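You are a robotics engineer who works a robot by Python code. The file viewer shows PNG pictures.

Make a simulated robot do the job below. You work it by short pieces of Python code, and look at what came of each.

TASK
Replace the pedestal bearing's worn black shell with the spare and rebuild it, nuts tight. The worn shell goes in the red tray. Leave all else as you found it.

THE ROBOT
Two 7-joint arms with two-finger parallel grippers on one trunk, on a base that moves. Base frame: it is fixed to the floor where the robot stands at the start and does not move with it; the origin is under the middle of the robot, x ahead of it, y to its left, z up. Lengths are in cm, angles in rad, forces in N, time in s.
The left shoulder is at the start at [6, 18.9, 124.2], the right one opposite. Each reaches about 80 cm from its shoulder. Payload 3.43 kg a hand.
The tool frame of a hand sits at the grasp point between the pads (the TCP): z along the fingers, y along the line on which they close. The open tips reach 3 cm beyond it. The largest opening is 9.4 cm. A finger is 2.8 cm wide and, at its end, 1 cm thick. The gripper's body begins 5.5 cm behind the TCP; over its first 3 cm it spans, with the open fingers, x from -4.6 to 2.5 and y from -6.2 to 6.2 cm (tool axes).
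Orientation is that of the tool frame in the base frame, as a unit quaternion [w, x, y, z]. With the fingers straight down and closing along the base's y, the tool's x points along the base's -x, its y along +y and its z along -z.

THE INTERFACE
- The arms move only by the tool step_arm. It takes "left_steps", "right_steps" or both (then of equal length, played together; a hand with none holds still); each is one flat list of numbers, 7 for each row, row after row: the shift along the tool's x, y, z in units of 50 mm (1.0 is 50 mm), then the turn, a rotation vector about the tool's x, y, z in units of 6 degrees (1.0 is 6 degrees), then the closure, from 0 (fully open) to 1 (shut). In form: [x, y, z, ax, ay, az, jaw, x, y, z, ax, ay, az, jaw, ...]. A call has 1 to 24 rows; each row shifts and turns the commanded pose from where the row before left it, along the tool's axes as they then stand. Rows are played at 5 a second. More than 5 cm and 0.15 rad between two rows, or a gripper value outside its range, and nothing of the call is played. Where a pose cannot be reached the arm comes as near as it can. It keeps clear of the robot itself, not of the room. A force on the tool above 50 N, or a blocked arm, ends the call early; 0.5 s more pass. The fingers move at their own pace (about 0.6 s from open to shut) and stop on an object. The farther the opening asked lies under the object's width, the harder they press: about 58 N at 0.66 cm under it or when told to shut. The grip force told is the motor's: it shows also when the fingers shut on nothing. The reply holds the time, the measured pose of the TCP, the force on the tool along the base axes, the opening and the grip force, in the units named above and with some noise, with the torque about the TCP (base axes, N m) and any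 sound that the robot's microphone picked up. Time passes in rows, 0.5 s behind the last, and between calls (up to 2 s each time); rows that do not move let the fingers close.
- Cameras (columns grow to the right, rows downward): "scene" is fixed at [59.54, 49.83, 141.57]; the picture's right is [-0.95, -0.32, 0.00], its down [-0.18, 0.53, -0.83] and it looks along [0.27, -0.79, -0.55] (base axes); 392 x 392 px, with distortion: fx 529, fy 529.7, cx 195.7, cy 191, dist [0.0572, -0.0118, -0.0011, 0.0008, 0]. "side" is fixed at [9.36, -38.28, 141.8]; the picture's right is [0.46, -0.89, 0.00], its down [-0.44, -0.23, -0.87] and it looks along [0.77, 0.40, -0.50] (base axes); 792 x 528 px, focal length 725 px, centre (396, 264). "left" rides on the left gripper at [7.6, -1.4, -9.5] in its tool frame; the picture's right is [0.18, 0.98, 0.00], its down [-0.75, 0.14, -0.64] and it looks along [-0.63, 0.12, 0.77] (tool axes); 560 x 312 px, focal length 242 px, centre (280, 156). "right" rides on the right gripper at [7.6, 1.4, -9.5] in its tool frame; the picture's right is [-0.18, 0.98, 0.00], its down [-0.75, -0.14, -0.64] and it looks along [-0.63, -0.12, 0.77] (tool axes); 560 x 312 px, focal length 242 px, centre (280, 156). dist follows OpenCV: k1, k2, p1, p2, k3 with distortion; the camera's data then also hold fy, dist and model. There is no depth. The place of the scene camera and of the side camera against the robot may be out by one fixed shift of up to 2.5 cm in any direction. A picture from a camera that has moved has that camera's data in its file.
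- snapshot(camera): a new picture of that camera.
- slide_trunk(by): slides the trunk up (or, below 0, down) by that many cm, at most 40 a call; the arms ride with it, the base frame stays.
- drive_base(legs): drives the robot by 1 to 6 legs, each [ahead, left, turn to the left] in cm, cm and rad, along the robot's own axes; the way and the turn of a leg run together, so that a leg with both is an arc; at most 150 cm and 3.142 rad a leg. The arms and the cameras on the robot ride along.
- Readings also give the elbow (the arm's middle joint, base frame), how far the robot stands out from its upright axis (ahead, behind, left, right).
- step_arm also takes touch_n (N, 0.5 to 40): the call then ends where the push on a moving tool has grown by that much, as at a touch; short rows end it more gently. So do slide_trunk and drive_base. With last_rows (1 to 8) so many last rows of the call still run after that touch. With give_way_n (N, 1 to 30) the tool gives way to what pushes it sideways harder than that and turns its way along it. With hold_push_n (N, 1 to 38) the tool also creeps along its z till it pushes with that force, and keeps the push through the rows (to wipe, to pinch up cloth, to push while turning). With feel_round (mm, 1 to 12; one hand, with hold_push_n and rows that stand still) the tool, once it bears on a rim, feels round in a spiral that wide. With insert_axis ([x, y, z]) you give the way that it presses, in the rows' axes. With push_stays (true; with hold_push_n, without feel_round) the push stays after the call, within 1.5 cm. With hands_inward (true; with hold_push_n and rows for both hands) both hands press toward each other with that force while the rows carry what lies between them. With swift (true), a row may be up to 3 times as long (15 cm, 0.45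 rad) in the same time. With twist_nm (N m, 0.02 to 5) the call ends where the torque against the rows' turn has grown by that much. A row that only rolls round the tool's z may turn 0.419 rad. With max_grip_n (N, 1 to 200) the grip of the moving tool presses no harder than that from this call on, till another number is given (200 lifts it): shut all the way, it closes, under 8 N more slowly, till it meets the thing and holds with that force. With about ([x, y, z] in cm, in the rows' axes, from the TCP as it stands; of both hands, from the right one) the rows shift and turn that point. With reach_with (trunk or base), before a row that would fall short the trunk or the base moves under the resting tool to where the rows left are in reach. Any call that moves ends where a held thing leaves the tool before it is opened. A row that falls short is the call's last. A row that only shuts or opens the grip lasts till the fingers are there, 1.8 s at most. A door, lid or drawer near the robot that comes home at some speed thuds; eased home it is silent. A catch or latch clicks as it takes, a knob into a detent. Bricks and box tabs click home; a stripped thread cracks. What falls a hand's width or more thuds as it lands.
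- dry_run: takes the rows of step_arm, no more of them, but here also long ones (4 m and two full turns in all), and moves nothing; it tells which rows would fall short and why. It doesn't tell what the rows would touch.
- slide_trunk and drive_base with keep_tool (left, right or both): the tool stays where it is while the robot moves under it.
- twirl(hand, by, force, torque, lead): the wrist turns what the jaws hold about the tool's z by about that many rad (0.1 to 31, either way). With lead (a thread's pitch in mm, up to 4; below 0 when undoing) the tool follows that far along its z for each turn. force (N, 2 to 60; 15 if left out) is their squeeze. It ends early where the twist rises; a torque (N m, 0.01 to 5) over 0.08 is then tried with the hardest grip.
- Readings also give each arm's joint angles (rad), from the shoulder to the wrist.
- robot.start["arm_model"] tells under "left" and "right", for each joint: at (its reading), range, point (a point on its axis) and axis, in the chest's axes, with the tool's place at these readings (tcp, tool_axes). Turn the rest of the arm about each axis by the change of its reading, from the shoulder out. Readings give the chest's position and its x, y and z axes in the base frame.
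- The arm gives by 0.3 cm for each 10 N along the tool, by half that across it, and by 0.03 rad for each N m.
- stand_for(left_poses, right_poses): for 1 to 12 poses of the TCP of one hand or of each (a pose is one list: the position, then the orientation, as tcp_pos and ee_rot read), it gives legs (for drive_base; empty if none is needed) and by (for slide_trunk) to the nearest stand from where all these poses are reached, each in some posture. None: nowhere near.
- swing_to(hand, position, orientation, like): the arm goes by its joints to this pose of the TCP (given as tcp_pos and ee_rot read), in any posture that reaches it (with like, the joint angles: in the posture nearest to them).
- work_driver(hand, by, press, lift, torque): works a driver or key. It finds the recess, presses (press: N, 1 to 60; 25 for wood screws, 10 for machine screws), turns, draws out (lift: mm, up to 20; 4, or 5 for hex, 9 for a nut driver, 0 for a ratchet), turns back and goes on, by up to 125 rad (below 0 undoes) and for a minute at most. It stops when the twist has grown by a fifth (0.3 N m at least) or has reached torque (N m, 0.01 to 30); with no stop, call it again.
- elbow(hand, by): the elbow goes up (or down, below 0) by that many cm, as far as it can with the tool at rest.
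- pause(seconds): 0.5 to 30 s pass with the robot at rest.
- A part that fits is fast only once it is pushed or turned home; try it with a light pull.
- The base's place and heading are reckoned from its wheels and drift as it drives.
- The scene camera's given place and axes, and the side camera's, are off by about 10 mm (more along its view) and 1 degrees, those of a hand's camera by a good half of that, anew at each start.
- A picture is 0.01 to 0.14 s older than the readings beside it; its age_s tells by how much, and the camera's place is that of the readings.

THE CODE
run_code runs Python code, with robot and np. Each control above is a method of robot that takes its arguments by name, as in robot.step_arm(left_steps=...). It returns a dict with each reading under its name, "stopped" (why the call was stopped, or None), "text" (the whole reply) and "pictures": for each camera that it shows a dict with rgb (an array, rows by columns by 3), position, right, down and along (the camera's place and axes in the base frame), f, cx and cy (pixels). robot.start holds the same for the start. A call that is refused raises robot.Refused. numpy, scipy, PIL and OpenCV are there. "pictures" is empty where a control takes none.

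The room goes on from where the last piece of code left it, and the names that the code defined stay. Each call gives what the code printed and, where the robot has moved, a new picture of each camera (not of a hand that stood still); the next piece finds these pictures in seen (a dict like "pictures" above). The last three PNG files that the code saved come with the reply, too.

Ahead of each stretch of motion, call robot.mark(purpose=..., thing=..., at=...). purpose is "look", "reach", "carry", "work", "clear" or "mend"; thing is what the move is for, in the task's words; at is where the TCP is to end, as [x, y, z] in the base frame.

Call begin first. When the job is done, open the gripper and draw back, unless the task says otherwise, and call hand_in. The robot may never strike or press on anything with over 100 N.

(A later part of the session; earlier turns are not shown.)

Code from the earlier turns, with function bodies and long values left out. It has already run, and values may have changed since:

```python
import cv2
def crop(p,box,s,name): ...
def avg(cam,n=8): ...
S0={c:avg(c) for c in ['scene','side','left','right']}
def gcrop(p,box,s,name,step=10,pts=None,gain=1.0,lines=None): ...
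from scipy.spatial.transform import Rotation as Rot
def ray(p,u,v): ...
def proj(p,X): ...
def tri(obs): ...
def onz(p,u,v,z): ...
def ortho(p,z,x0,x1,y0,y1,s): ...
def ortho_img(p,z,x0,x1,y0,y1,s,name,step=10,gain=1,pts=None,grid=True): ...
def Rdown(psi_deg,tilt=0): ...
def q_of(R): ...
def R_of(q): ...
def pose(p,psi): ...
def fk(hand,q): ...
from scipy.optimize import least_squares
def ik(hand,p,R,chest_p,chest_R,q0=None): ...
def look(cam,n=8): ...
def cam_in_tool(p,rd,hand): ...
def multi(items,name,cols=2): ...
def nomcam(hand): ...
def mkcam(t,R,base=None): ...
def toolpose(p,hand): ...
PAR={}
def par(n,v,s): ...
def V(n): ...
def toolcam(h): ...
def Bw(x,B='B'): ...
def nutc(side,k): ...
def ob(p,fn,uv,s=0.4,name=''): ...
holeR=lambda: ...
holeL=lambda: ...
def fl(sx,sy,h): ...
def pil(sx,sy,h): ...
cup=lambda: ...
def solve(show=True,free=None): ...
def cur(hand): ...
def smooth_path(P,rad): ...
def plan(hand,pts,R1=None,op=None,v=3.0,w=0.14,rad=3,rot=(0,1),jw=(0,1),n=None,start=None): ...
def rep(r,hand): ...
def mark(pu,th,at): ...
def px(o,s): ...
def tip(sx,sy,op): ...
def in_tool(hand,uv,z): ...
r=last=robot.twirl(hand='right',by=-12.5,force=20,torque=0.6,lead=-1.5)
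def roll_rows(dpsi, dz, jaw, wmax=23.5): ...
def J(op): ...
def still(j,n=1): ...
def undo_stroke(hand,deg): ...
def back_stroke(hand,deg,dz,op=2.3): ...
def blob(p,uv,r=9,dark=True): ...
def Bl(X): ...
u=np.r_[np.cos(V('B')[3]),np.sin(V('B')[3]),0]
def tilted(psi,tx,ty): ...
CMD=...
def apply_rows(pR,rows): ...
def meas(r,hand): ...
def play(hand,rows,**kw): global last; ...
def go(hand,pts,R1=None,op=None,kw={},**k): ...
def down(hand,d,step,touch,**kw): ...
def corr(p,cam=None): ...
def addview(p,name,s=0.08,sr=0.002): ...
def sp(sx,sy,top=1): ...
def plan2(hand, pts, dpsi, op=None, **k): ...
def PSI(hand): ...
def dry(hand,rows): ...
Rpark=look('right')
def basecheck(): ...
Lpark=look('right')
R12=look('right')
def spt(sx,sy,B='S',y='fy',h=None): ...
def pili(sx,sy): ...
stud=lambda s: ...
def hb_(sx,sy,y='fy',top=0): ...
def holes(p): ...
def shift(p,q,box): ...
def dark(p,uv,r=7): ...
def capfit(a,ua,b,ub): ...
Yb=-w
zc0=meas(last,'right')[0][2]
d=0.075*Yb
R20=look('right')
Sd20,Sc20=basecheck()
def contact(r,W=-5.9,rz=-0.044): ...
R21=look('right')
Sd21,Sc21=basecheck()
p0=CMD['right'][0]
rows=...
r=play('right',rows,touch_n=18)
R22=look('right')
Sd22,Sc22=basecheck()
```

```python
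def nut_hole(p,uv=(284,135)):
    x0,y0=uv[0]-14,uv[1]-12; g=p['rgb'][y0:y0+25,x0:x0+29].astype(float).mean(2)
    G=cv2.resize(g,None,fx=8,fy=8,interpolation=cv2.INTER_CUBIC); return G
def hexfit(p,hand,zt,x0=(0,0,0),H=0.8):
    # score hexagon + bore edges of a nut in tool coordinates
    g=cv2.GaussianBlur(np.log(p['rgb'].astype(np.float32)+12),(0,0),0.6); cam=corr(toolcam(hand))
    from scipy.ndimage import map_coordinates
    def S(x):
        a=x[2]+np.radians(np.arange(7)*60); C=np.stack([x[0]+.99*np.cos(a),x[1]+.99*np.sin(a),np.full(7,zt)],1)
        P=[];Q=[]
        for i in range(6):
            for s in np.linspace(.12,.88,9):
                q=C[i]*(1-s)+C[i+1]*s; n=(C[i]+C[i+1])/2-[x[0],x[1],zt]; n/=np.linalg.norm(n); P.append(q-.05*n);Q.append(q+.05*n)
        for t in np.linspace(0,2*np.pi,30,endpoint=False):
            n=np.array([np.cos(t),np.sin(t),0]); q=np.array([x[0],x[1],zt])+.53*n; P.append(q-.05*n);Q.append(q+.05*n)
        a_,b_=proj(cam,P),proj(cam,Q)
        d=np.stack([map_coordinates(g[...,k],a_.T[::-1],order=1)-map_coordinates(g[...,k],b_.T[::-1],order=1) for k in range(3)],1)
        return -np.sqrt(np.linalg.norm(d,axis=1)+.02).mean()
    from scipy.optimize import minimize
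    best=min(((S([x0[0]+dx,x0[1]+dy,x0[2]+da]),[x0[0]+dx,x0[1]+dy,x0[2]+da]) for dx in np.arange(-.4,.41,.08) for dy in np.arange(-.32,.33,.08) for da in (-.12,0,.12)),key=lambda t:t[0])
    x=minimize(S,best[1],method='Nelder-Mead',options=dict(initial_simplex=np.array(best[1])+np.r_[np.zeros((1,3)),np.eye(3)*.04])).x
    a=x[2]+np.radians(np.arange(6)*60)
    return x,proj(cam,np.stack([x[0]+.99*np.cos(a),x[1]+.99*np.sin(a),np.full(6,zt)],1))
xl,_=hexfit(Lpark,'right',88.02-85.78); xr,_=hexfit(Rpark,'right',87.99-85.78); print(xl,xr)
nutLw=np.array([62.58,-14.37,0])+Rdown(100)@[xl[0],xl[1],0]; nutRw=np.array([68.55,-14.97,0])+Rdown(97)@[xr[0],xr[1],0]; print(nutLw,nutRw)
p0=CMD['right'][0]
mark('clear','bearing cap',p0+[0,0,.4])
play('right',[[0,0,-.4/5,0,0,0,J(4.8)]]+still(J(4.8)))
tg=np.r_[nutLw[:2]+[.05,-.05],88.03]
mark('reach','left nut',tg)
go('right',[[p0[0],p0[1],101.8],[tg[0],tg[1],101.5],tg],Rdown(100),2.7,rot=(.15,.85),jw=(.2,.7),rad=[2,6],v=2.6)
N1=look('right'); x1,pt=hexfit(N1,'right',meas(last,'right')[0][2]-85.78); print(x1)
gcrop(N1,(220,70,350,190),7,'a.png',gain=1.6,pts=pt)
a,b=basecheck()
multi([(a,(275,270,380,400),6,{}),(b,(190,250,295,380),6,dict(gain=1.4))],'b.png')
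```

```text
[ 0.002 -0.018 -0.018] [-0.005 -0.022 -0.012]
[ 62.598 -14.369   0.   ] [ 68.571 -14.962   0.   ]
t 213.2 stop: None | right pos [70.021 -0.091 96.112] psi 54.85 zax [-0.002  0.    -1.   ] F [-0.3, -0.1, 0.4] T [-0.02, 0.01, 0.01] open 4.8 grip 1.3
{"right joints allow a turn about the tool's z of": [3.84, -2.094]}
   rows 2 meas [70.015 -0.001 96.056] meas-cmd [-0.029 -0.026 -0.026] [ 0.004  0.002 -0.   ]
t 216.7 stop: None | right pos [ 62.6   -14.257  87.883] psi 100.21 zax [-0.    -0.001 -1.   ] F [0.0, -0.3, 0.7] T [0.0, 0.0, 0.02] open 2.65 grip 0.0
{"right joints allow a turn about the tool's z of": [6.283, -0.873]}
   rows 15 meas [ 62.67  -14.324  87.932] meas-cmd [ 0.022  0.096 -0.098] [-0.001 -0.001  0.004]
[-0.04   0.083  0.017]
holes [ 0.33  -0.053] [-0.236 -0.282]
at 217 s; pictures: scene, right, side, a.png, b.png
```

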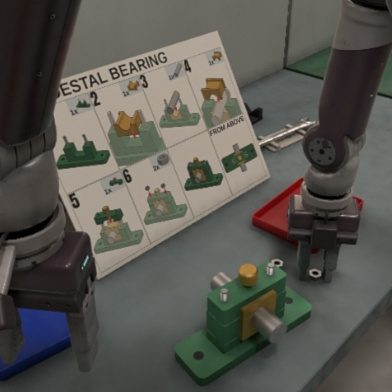

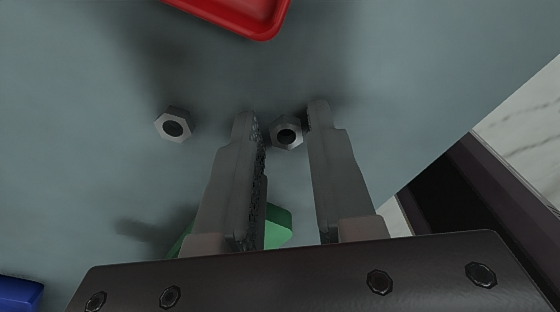

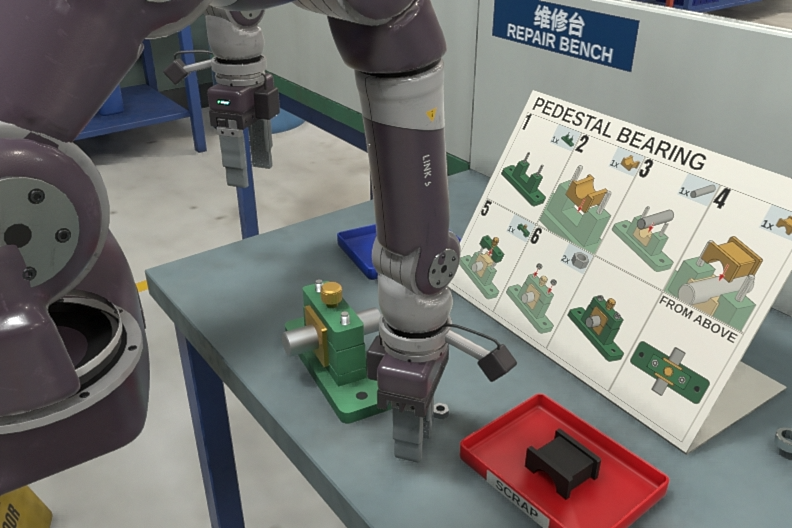

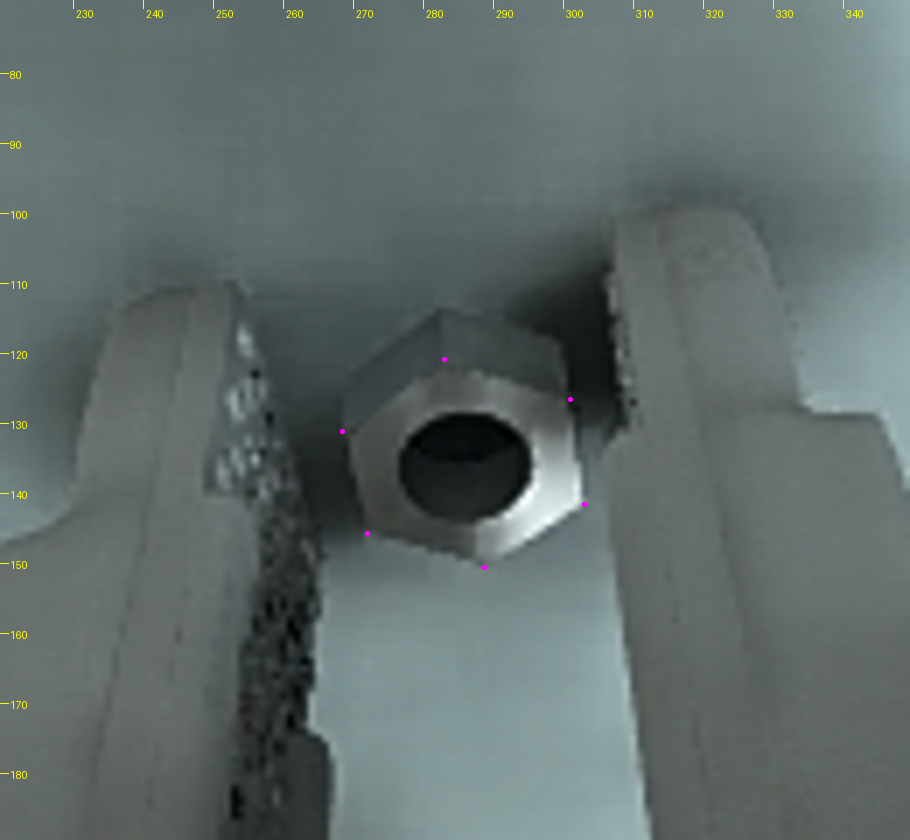

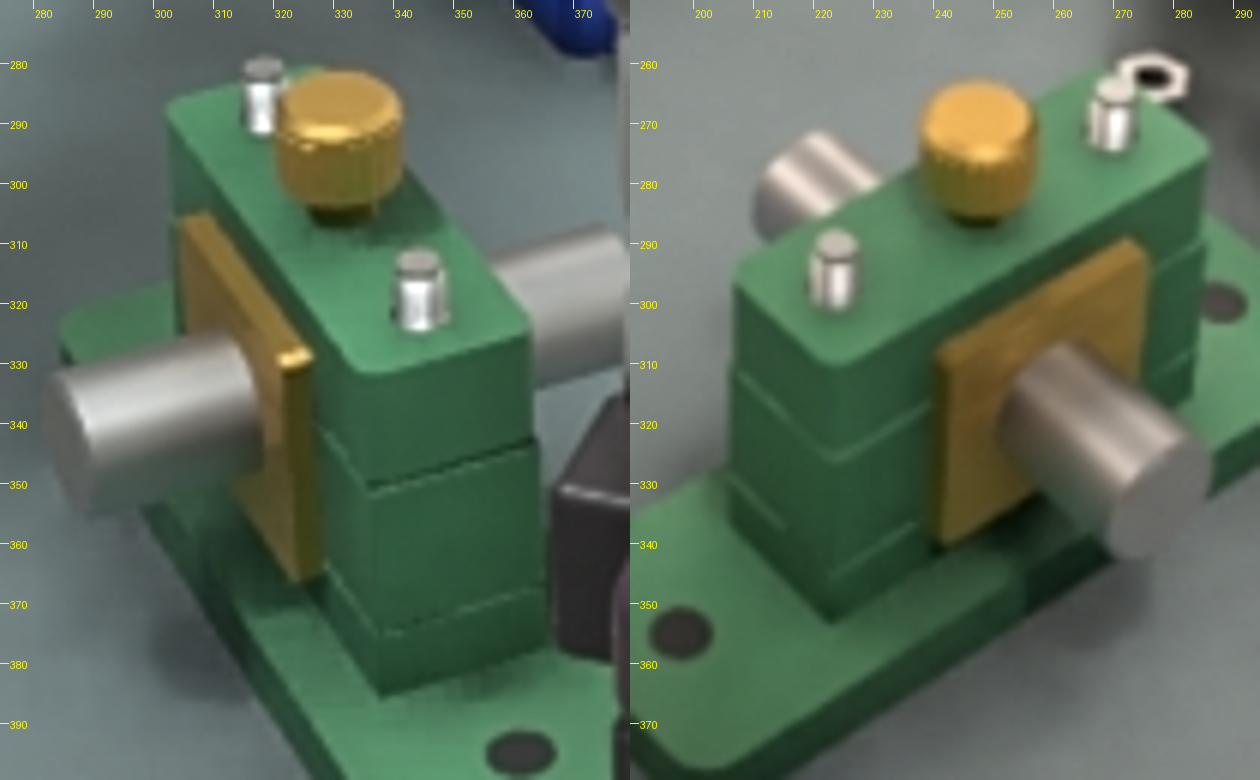

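```python
play('right',[[x1[0]/5,x1[1]/5,-.12/5,0,0,0,J(2.2)]]+still(1),max_grip_n=25)
p0=CMD['right'][0]
hv=np.array([72.29,3.29,99.0])
mark('carry','left nut',hv-[0,0,.9])
go('right',[[p0[0],p0[1],102],hv+[0,0,3],hv],Rdown(146.5),rot=(.1,.85),rad=[6,2],v=2.6)
N2=look('right'); x2,pt=hexfit(N2,'right',2.28); print(x2)
gcrop(N2,(200,20,470,170),4.4,'a.png',gain=1.7,pts=np.r_[pt,proj(corr(N2),[stud(1)(),stud(-1)(),holeL(),holeR(),pil(1,-1,'hb')()])])
gcrop(N2,(255,95,315,160),14,'b.png',gain=2.2,step=5,pts=np.r_[pt,proj(corr(N2),[stud(1)()])])
a,b=basecheck()
multi([(a,(295,255,345,305),12,{}),(b,(200,260,250,310),12,dict(gain=1.6))],'c.png')
```

```text
t 218.0 stop: None | right pos [ 62.565 -14.415  88.132] psi 100.04 zax [ 0.002  0.001 -1.   ] F [0.1, 0.7, 3.1] T [-0.01, 0.0, 0.0] open 1.61 grip 21.7
{"right joints allow a turn about the tool's z of": [6.283, -0.873]}
   rows 2 meas [ 62.542 -14.382  88.141] meas-cmd [-0.017  0.012 -0.009] [ 0.002 -0.002  0.002]
t 221.5 stop: None | right pos [72.224  3.282 99.098] psi 146.51 zax [ 0.003 -0.003 -1.   ] F [-0.4, -0.1, -0.2] T [0.02, -0.02, -0.01] open 1.61 grip 22.3
{"right joints allow a turn about the tool's z of": [5.411, -0.524]}
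   rows 16 meas [72.207  3.311 99.084] meas-cmd [-0.083  0.021  0.084] [-0.002 -0.003  0.   ]
[0.111 0.03  0.015]
holes [ 0.272 -0.069] [-0.25  -0.292]
at 222 s; pictures: scene, right, side, a.png, b.png, c.png
```

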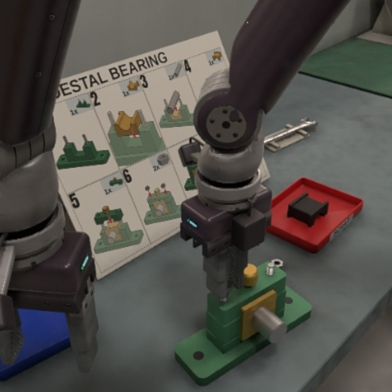

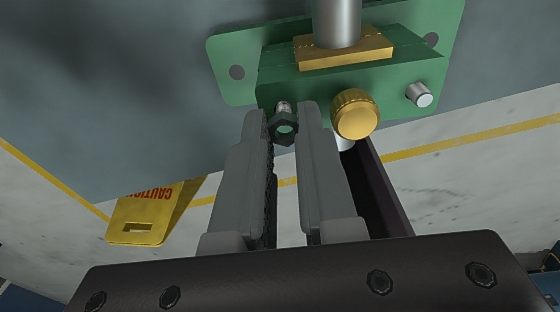

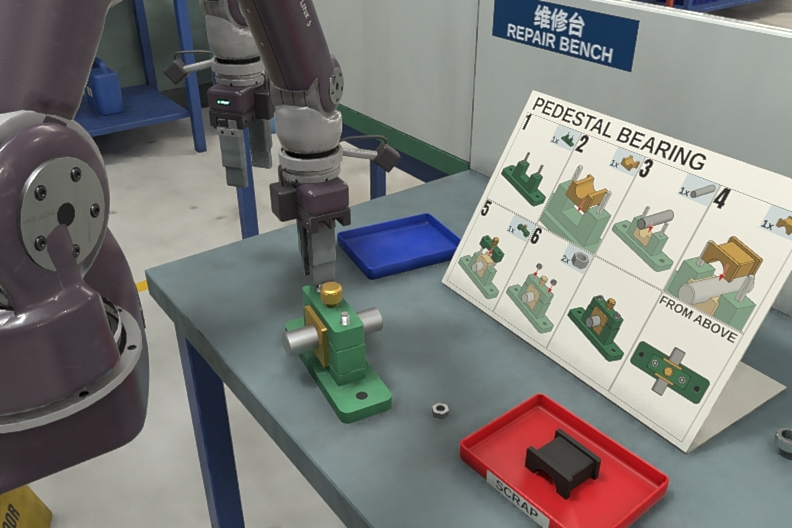

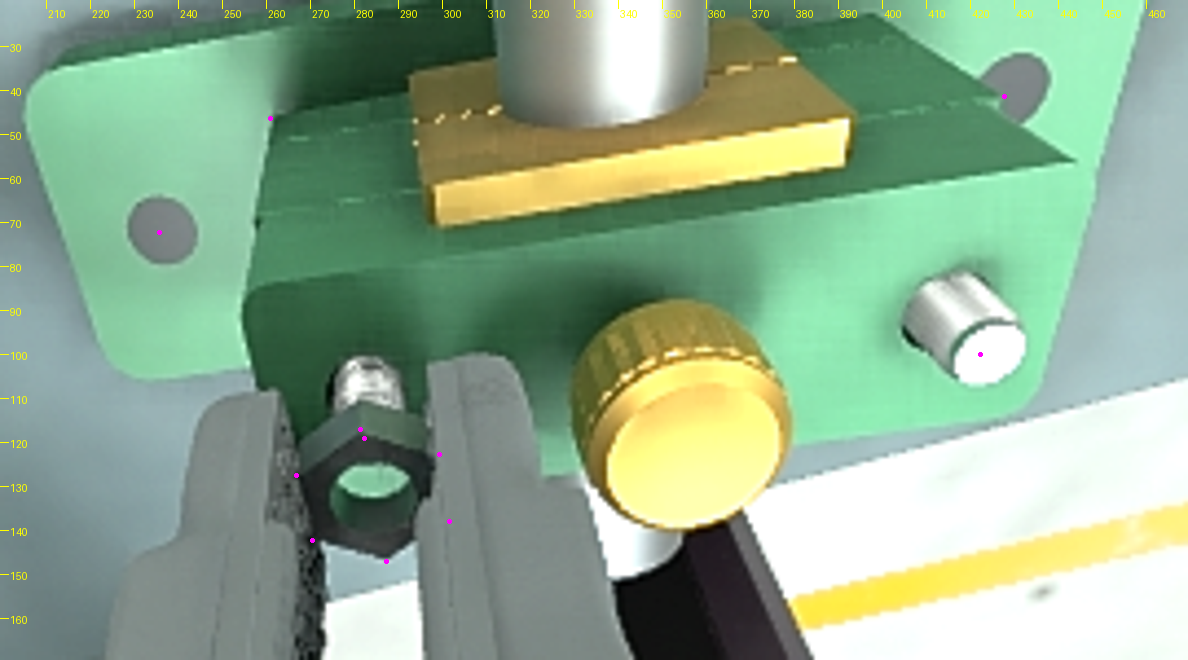

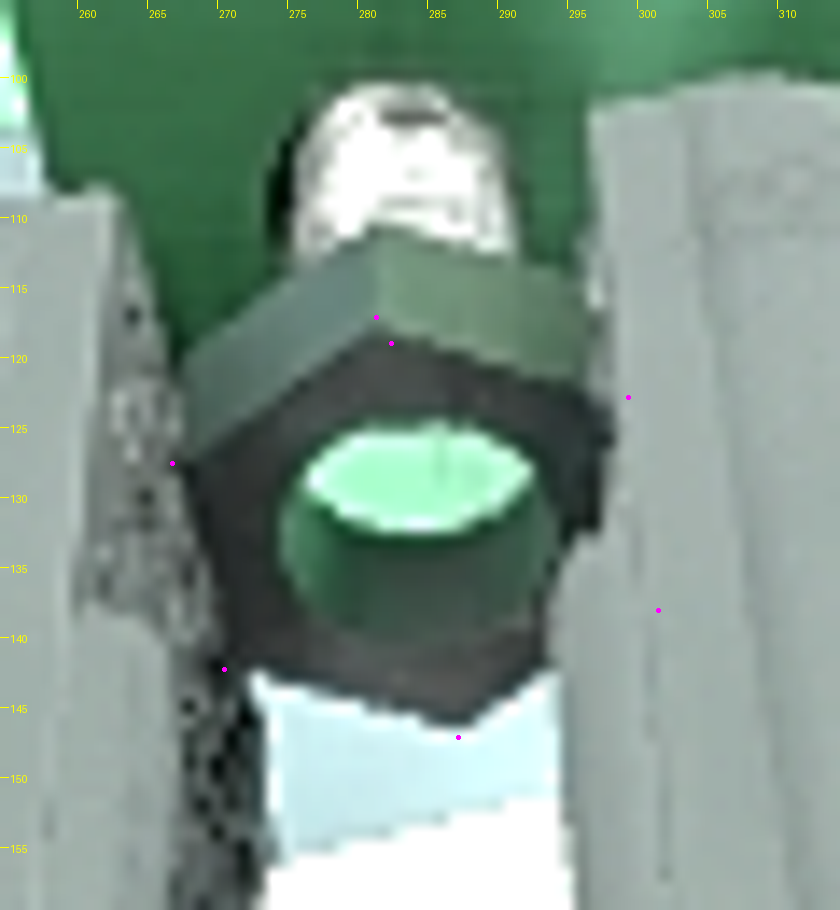

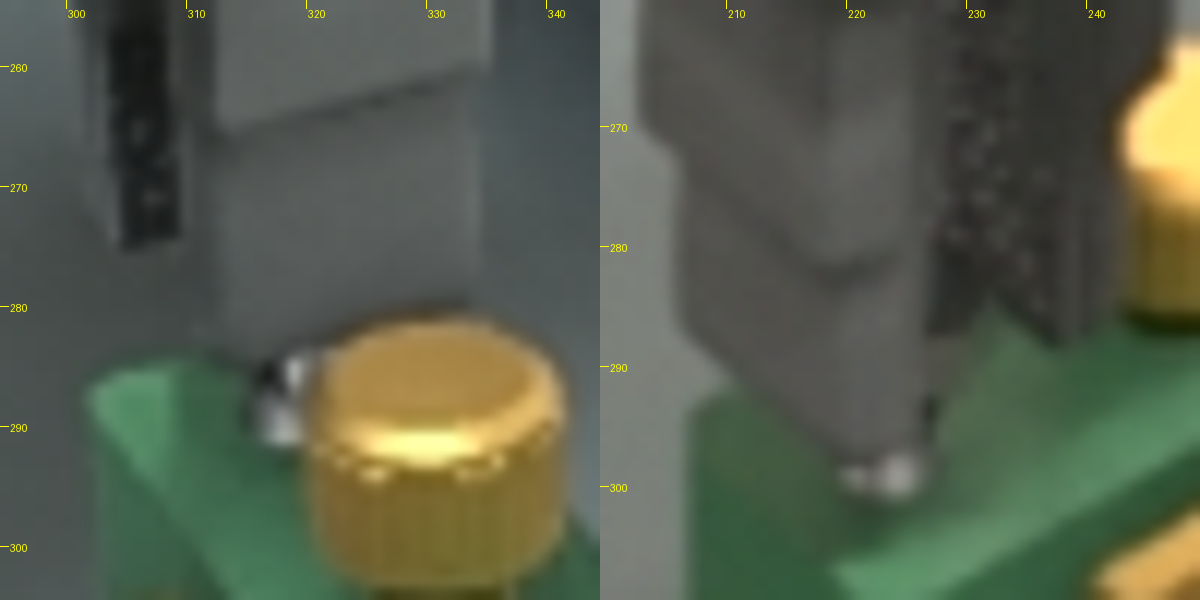

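```python
def locate(p,obs,hand='right'):
    # tool pose against the bearing model, from picture points
    nm='v_tmp'; addview(p,nm,0.15,0.002)
    def f(x):
        PAR[nm][0]=x; cc=corr(p)
        return np.concatenate([(proj(cc,fn())[0]-uv)/s for fn,uv,s in obs]+[x/PAR[nm][2]])
    s=least_squares(f,np.zeros(6)); f(s.x); print('resid',s.fun[:-6])
    t,R=toolpose(p,hand); del PAR[nm]; del p['view']
    return t+s.x[:3],Rot.from_rotvec(s.x[3:]).as_matrix()@R
c=px((200,20),4.4)
t,R=locate(N2,[(holeL,blob(N2,(236,72),13),.3),(stud(-1),c(989,353),.4),(pil(1,-1,'hb'),c(274,116),.7),(pil(-1,-1,'hb'),c(878,13),.8)])
print(t,R[:,2],'stud in tool',R.T@(stud(1)()-t))
print('stud flank', in_tool('right',(283.0,110),4.6))
```

```text
resid [-0.204 -0.147  0.183 -0.126  0.352  0.271 -0.645  0.429]
[72.259  3.367 99.071] [ 0.003 -0.002 -1.   ] stud in tool [0.022 0.002 3.828]
stud flank [ 0.164 -0.024  4.6  ]
at 222 s; pictures: none, as the robot has not moved
```

```python
r=play('right',[[0,0,s/5,0,0,0,1] for s in [.2,.25,.2,.15,.12,.12,.12]]+still(1,2),touch_n=7)
N3=look('right'); 
gcrop(N3,(255,95,315,160),12,'b.png',gain=2.2,step=5,pts=pt)
```

```text
t 223.5 stop: None | right pos [72.262  3.327 98.106] psi 146.49 zax [ 0.006 -0.    -1.   ] F [1.4, -1.9, 4.5] T [-0.02, -0.03, 0.01] open 1.61 grip 22.3
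{'left_mean force': [-0.02, 0.24, -0.08], 'right_mean force': [2.22, -2.11, 4.88], "right joints allow a turn about the tool's z of": [5.411, -0.524]}
   rows 9 meas [72.296  3.288 98.073] meas-cmd [ 0.006 -0.002  0.233] [-0.001 -0.007  0.   ]
at 224 s; pictures: scene, right, side, b.png
```

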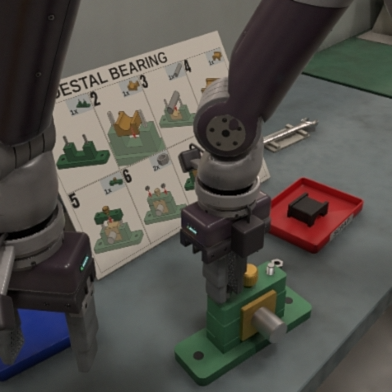

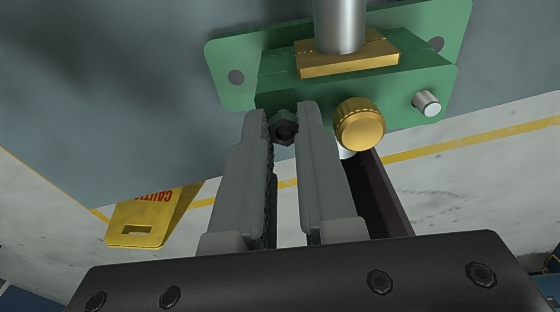

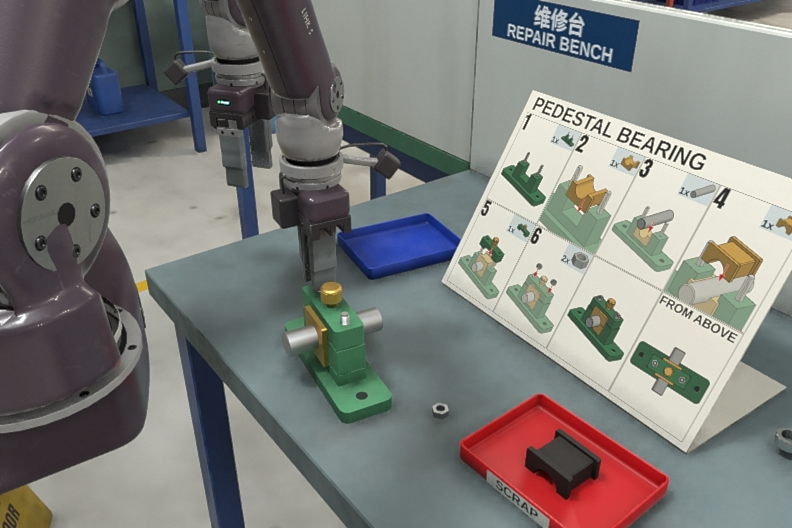

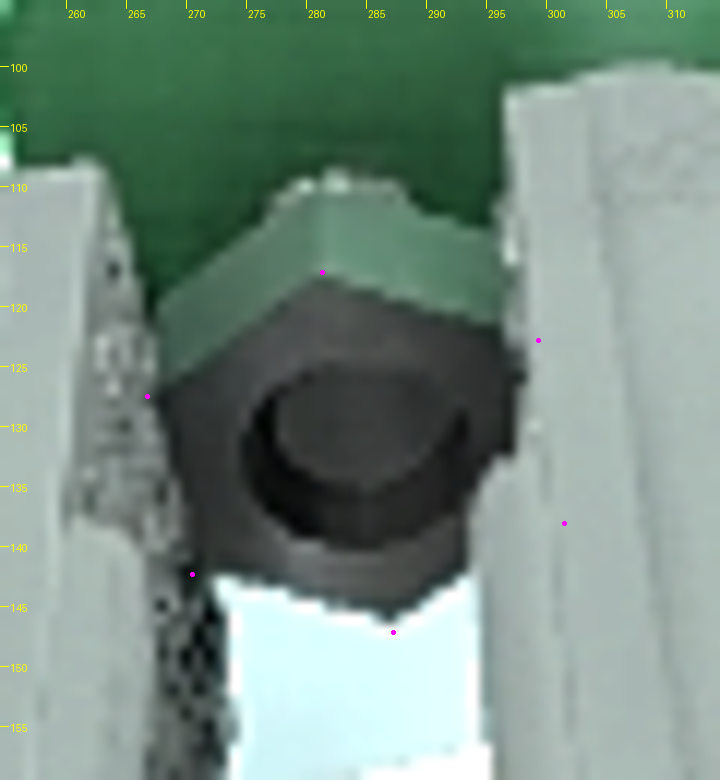

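```python
mark('work','left nut',CMD['right'][0]-[0,0,.7])
r=play('right',roll_rows(-300,-0.125,1,wmax=20),twist_nm=0.3)
if not r['stopped']:
    r=play('right',[[0,0,-.25/5,0,0,0,1]]+still(1,2))
onL=300/360
N3=look('right'); 
gcrop(N3,(255,95,315,160),12,'b.png',gain=1.5,step=5,pts=pt)
a,b=basecheck()
multi([(a,(295,255,345,305),12,{}),(b,(200,260,250,310),12,dict(gain=1.6))],'c.png')
```

```text
t 227.4 stop: None | right pos [72.337  3.284 97.992] psi -153.00 zax [ 0.001 -0.001 -1.   ] F [0.6, 0.7, 6.5] T [0.01, 0.01, 0.05] open 1.61 grip 22.2
{"right joints allow a turn about the tool's z of": [0.175, -5.76]}
   rows 17 meas [72.259  3.317 98.016] meas-cmd [-0.031  0.027  0.301] [ 0.    -0.     0.008]
t 228.1 stop: None | right pos [72.436  3.404 97.977] psi -153.33 zax [ 0.002  0.001 -1.   ] F [1.2, 1.1, 2.2] T [0.02, 0.0, 0.0] open 1.61 grip 22.2
{'left_mean force': [-0.27, -0.28, -0.4], 'right_mean force': [0.86, 0.95, 2.26], "right joints allow a turn about the tool's z of": [0.175, -5.76]}
   rows 3 meas [72.308  3.377 98.013] meas-cmd [0.018 0.087 0.048] [ 0.    -0.001  0.002]
holes [ 0.288 -0.043] [-0.202 -0.319]
at 228 s; pictures: scene, right, side, b.png, c.png
```

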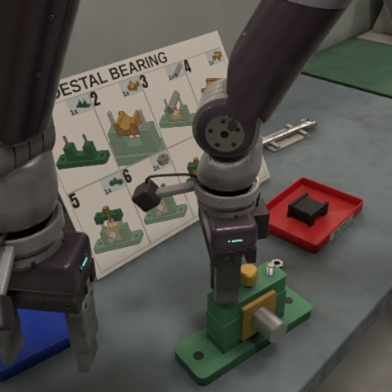

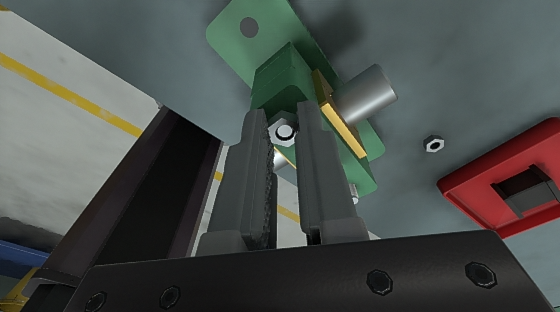

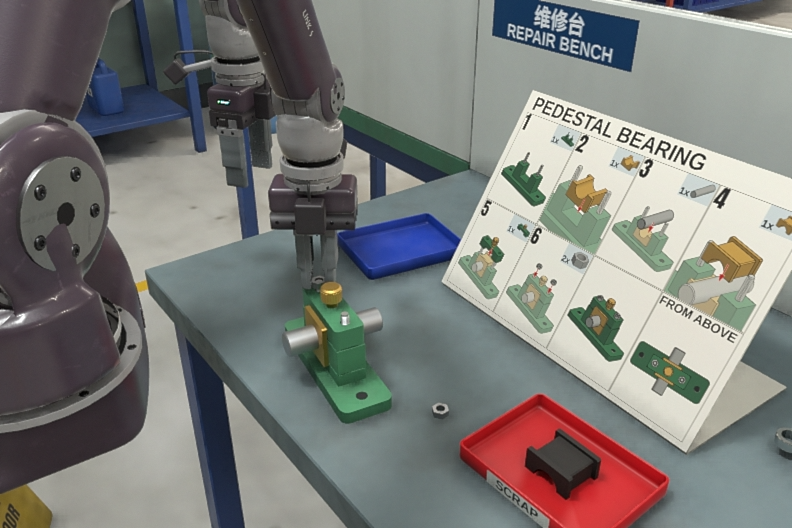

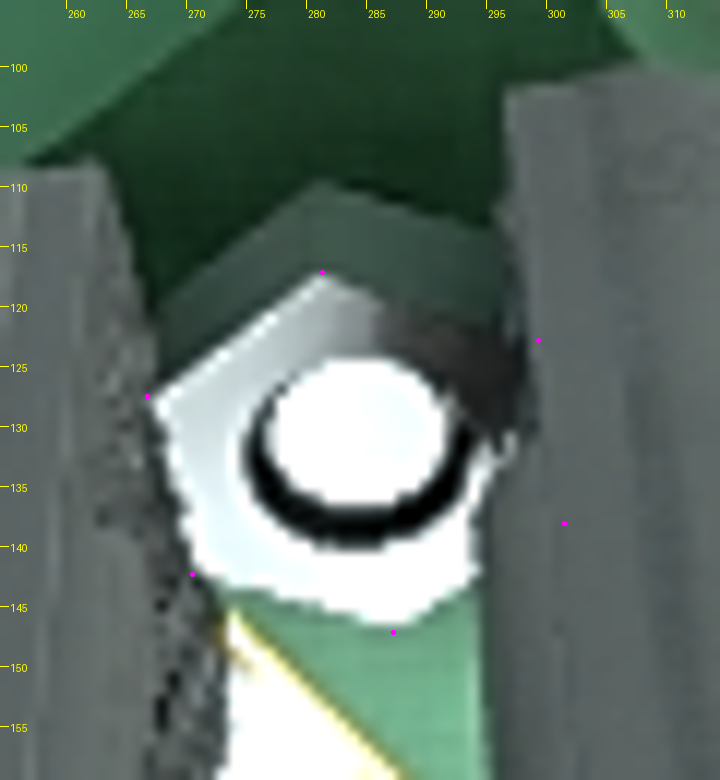

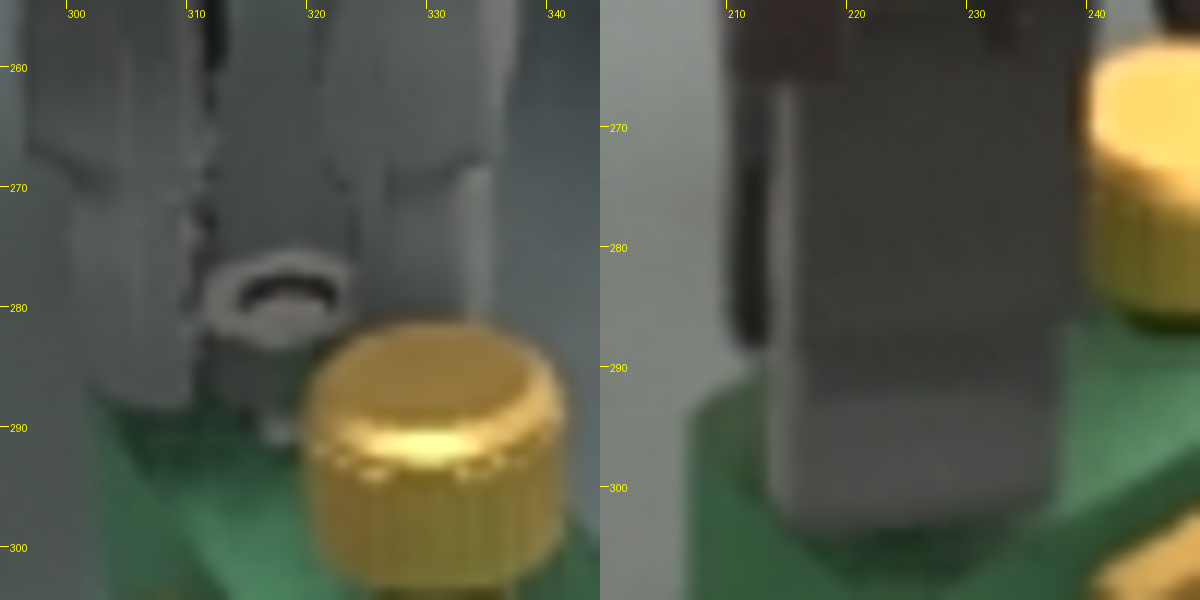

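```python
def on_stroke(hand,deg,wmax=23.5,tw=0.2,g=25):
    return play(hand,still(1)+roll_rows(-deg,-0.15*deg/360,1,wmax=wmax),max_grip_n=g,twist_nm=tw)
for i in range(4):
    r=back_stroke('right',300,-0.08 if i==0 else 0)
    if r['stopped']: break
    r=on_stroke('right',300); onL+=300/360
    if r['stopped']: break
print(onL)
N4=look('right'); 
gcrop(N4,(255,95,315,160),12,'b.png',gain=1.2,step=5,pts=pt)
a,b=basecheck()
multi([(a,(295,255,345,305),12,{}),(S0['side'],(295,255,345,305),12,{})],'c.png')
```

```text
t 231.9 stop: None | right pos [72.312  3.355 97.944] psi 146.77 zax [-0.002  0.002 -1.   ] F [0.2, -0.2, -0.2] T [-0.02, 0.0, -0.01] open 2.29 grip 0.1
{"right joints allow a turn about the tool's z of": [5.411, -0.524]}
   rows 16 meas [72.311  3.297 97.932] meas-cmd [0.021 0.007 0.047] [0.001 0.002 0.005]
t 236.3 stop: None | right pos [72.333  3.332 97.631] psi -153.48 zax [-0.001 -0.001 -1.   ] F [2.2, 0.9, 2.9] T [0.0, -0.02, 0.01] open 1.63 grip 21.4
{"right joints allow a turn about the tool's z of": [0.175, -5.76]}
   rows 16 meas [72.337  3.286 97.701] meas-cmd [ 0.047 -0.004 -0.059] [-0.001  0.002  0.001]
t 240.2 stop: None | right pos [72.283  3.312 97.592] psi 146.66 zax [ 0.    -0.001 -1.   ] F [0.8, 0.1, 1.0] T [0.03, -0.04, -0.02] open 2.35 grip 0.2
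{"right joints allow a turn about the tool's z of": [5.411, -0.524]}
   rows 16 meas [72.297  3.256 97.666] meas-cmd [ 0.007 -0.034 -0.094] [ 0.    -0.001  0.003]
t 244.3 stop: None | right pos [72.417  3.306 97.506] psi -153.65 zax [-0.001  0.002 -1.   ] F [1.8, 0.3, 0.1] T [-0.08, -0.08, 0.02] open 1.62 grip 21.5
{"right joints allow a turn about the tool's z of": [0.175, -5.76]}
   rows 16 meas [72.348  3.308 97.568] meas-cmd [ 0.058  0.018 -0.067] [ 0.002  0.002 -0.001]
t 248.1 stop: None | right pos [72.22   3.385 97.553] psi 146.89 zax [ 0.001  0.004 -1.   ] F [0.3, 0.2, 0.3] T [0.03, 0.0, 0.0] open 2.35 grip 0.0
{"right joints allow a turn about the tool's z of": [5.411, -0.524]}
   rows 16 meas [72.22   3.378 97.542] meas-cmd [-0.07   0.088 -0.093] [ 0.004 -0.001  0.007]
t 252.1 stop: None | right pos [72.356  3.337 97.449] psi -153.22 zax [-0.002 -0.002 -1.   ] F [0.2, 0.4, 0.5] T [-0.04, -0.01, -0.01] open 1.63 grip 21.3
{"right joints allow a turn about the tool's z of": [0.175, -5.76]}
   rows 16 meas [72.283  3.344 97.45 ] meas-cmd [-0.007  0.054 -0.06 ] [-0.002  0.002  0.005]
t 255.9 stop: None | right pos [72.209  3.308 97.401] psi 146.67 zax [-0.001  0.003 -1.   ] F [-0.5, -0.4, -0.9] T [-0.01, 0.03, 0.01] open 2.31 grip 0.0
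{"right joints allow a turn about the tool's z of": [5.411, -0.524]}
   rows 16 meas [72.215  3.324 97.431] meas-cmd [-0.075  0.034 -0.079] [ 0.002 -0.001  0.004]
t 260.0 stop: None | right pos [72.332  3.178 97.202] psi -153.72 zax [ 0.002 -0.002 -1.   ] F [2.0, 1.6, -0.8] T [0.02, -0.05, 0.04] open 1.62 grip 21.0
{"right joints allow a turn about the tool's z of": [0.175, -5.76]}
   rows 16 meas [72.301  3.284 97.261] meas-cmd [ 0.011 -0.006 -0.124] [-0.001 -0.003 -0.003]
4.166666666666667
holes [0.329 0.011] [-0.136 -0.396]
at 260 s; pictures: scene, right, side, b.png, c.png
```

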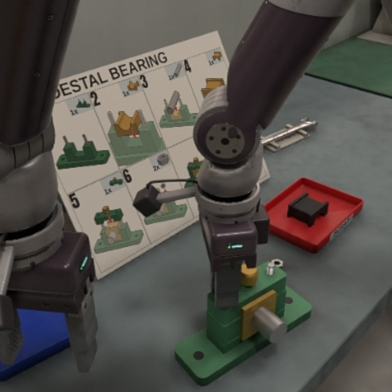

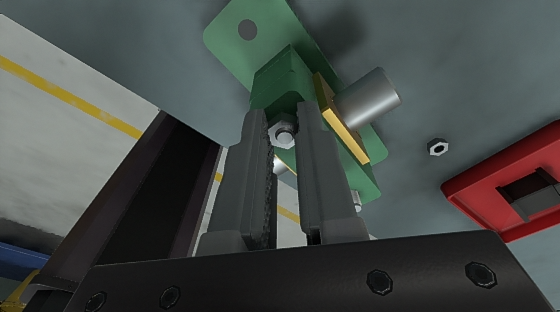

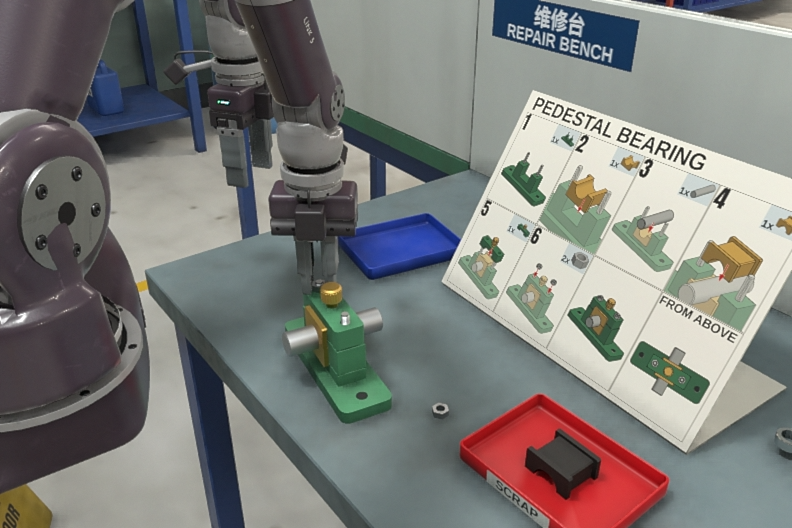

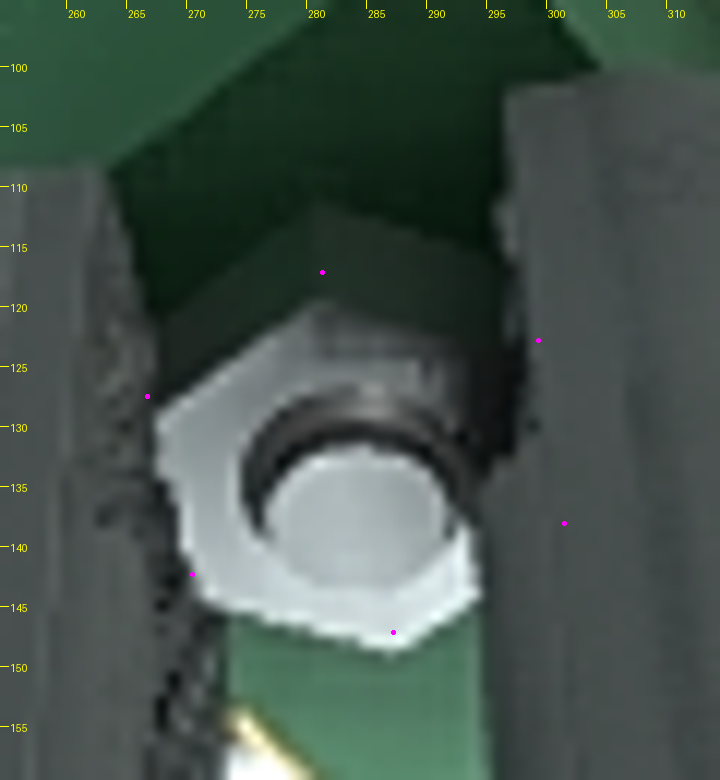

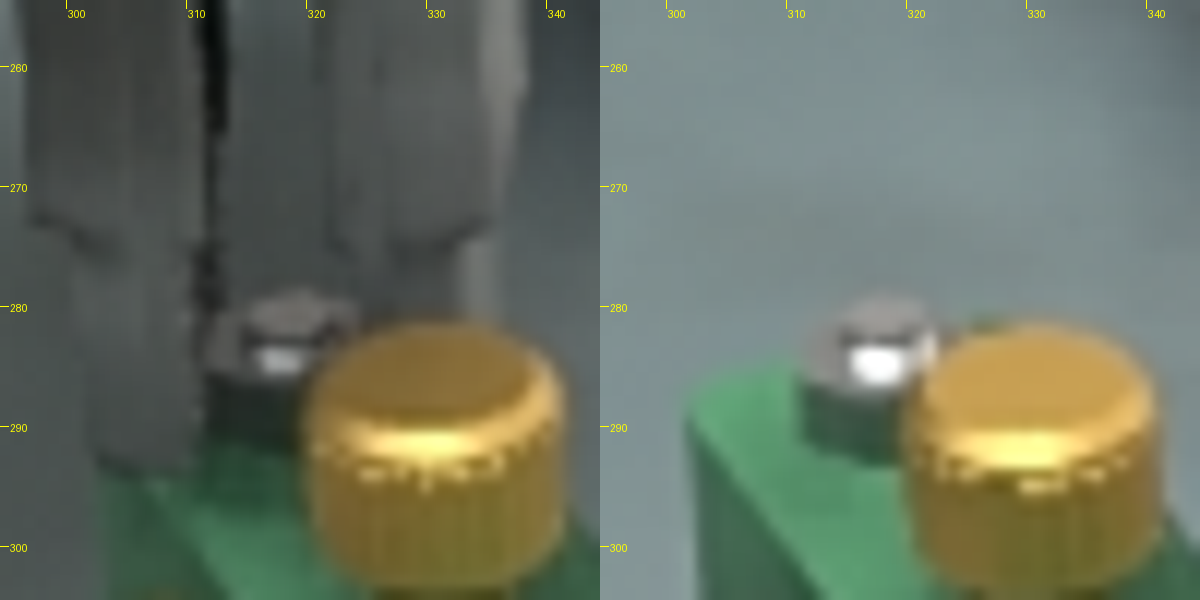

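```python
r=back_stroke('right',300,0.1)
ps=PSI('right')
r=on_stroke('right',300,wmax=14,tw=0.2,g=58)
onL+=((ps-PSI('right'))%360)/360; print(onL)
N4=look('right'); 
gcrop(N4,(255,95,315,160),12,'b.png',gain=1.2,step=5,pts=pt)
a,b=basecheck()
multi([(a,(275,270,380,400),6,{}),(b,(190,250,295,380),6,dict(gain=1.4))],'c.png')
```

```text
t 263.8 stop: None | right pos [72.302  3.419 97.481] psi 146.93 zax [-0.004  0.    -1.   ] F [0.5, -0.8, 1.0] T [0.0, 0.02, 0.01] open 2.33 grip 0.1
{"right joints allow a turn about the tool's z of": [5.411, -0.524]}
   rows 16 meas [72.311  3.375 97.531] meas-cmd [0.021 0.085 0.046] [0.    0.005 0.007]
t 269.3 stop: None | right pos [72.288  3.407 97.519] psi -153.81 zax [-0.003  0.001 -1.   ] F [1.7, -0.9, 2.3] T [-0.04, -0.05, 0.02] open 1.58 grip 58.1
{"right joints allow a turn about the tool's z of": [0.175, -5.76]}
   rows 24 meas [72.254  3.404 97.454] meas-cmd [-0.036  0.114  0.094] [ 0.001  0.003 -0.005]
5.000000000000001
holes [0.365 0.002] [-0.097 -0.394]
at 269 s; pictures: scene, side, b.png, c.png
```

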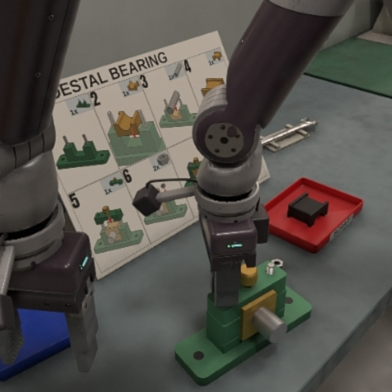

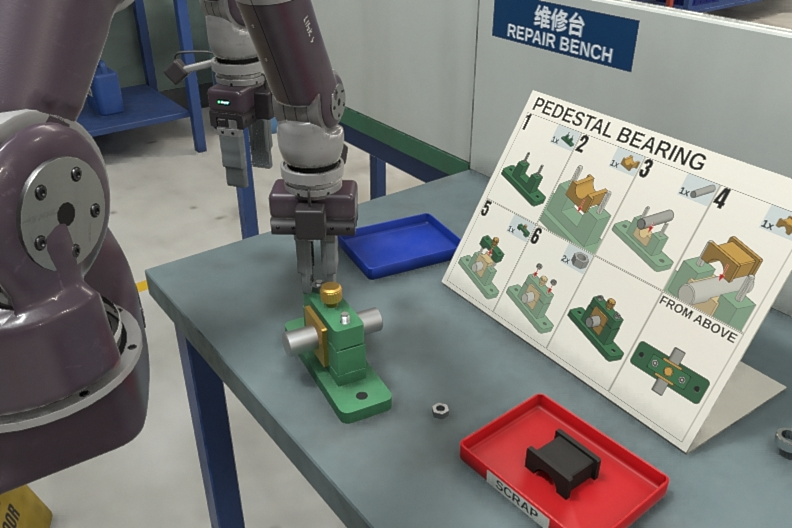

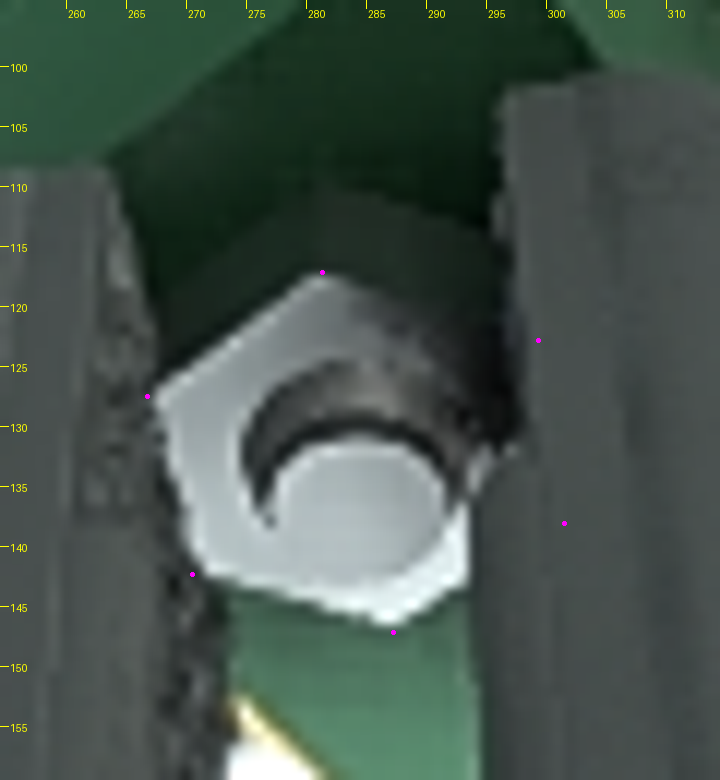

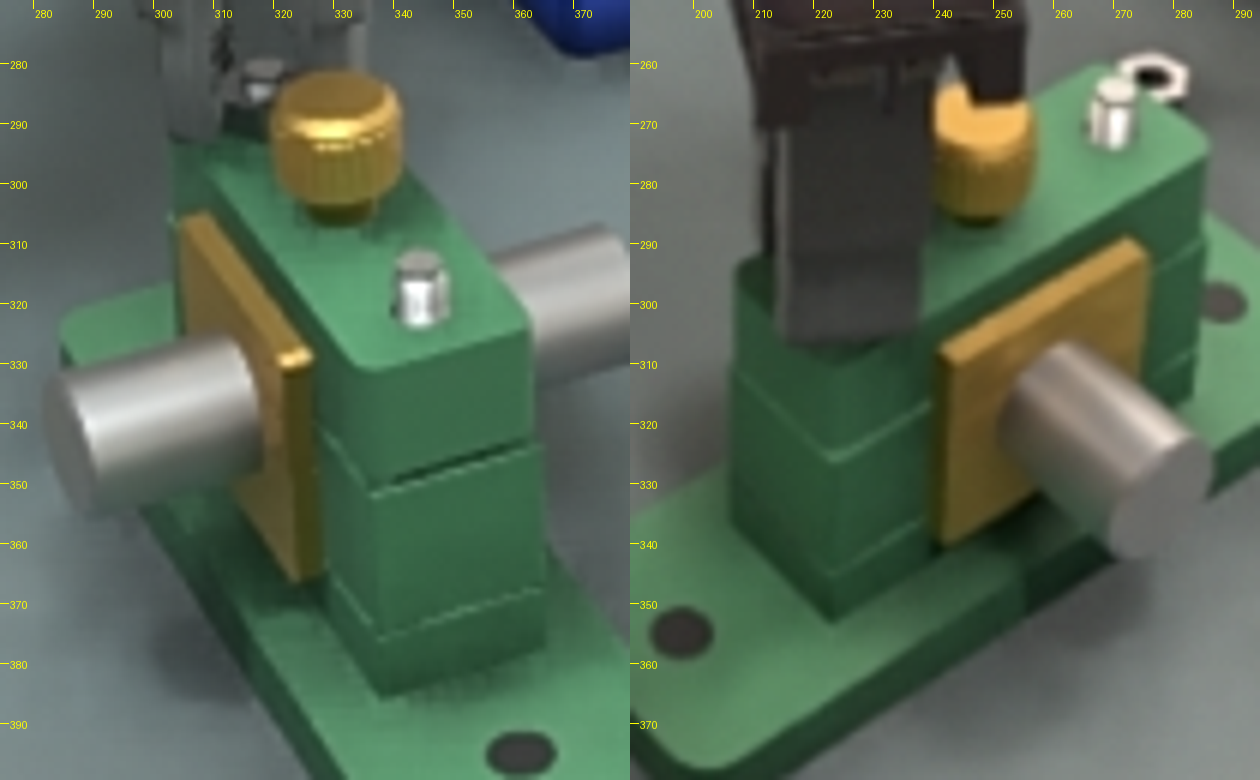

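```python
r=back_stroke('right',180,-0.1)
ps=PSI('right')
r=on_stroke('right',150,wmax=7,tw=0.25,g=58)
onL+=((ps-PSI('right'))%360)/360; print(onL)
N4=look('right'); 
gcrop(N4,(255,95,315,160),12,'b.png',gain=1.2,step=5,pts=pt)
a,b=basecheck()
multi([(a,(275,270,380,400),6,{}),(b,(190,250,295,380),6,dict(gain=1.4))],'c.png')
```

```text
t 271.9 stop: None | right pos [72.202  3.317 97.12 ] psi 26.90 zax [ 0.    -0.001 -1.   ] F [0.8, -0.7, -0.1] T [-0.02, -0.01, 0.03] open 2.28 grip 0.1
{"right joints allow a turn about the tool's z of": [3.316, -2.618]}
   rows 10 meas [72.281  3.303 97.135] meas-cmd [-0.009  0.013 -0.125] [-0.001  0.002  0.007]
t 276.0 stop: stopped in row 13 (right hand): the torque grew by the amount asked; the commanded pose is now the measured one | right pos [72.312  3.323 97.197] psi -42.68 zax [ 0.001 -0.005 -1.   ] F [-1.1, -0.7, 0.7] T [-0.05, -0.03, -0.05] open 1.55 grip 58.5
{"right joints allow a turn about the tool's z of": [2.094, -3.84], 'stopped in row 13 (right hand)': 'the torque grew by the amount asked; the commanded pose is now the measured one'}
   rows 24 meas [72.316  3.327 97.164] meas-cmd [0. 0. 0.] [0. 0. 0.]
5.1919990339858995
holes [ 0.351 -0.028] [-0.056 -0.395]
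at 276 s; pictures: scene, right, side, b.png, c.png
```

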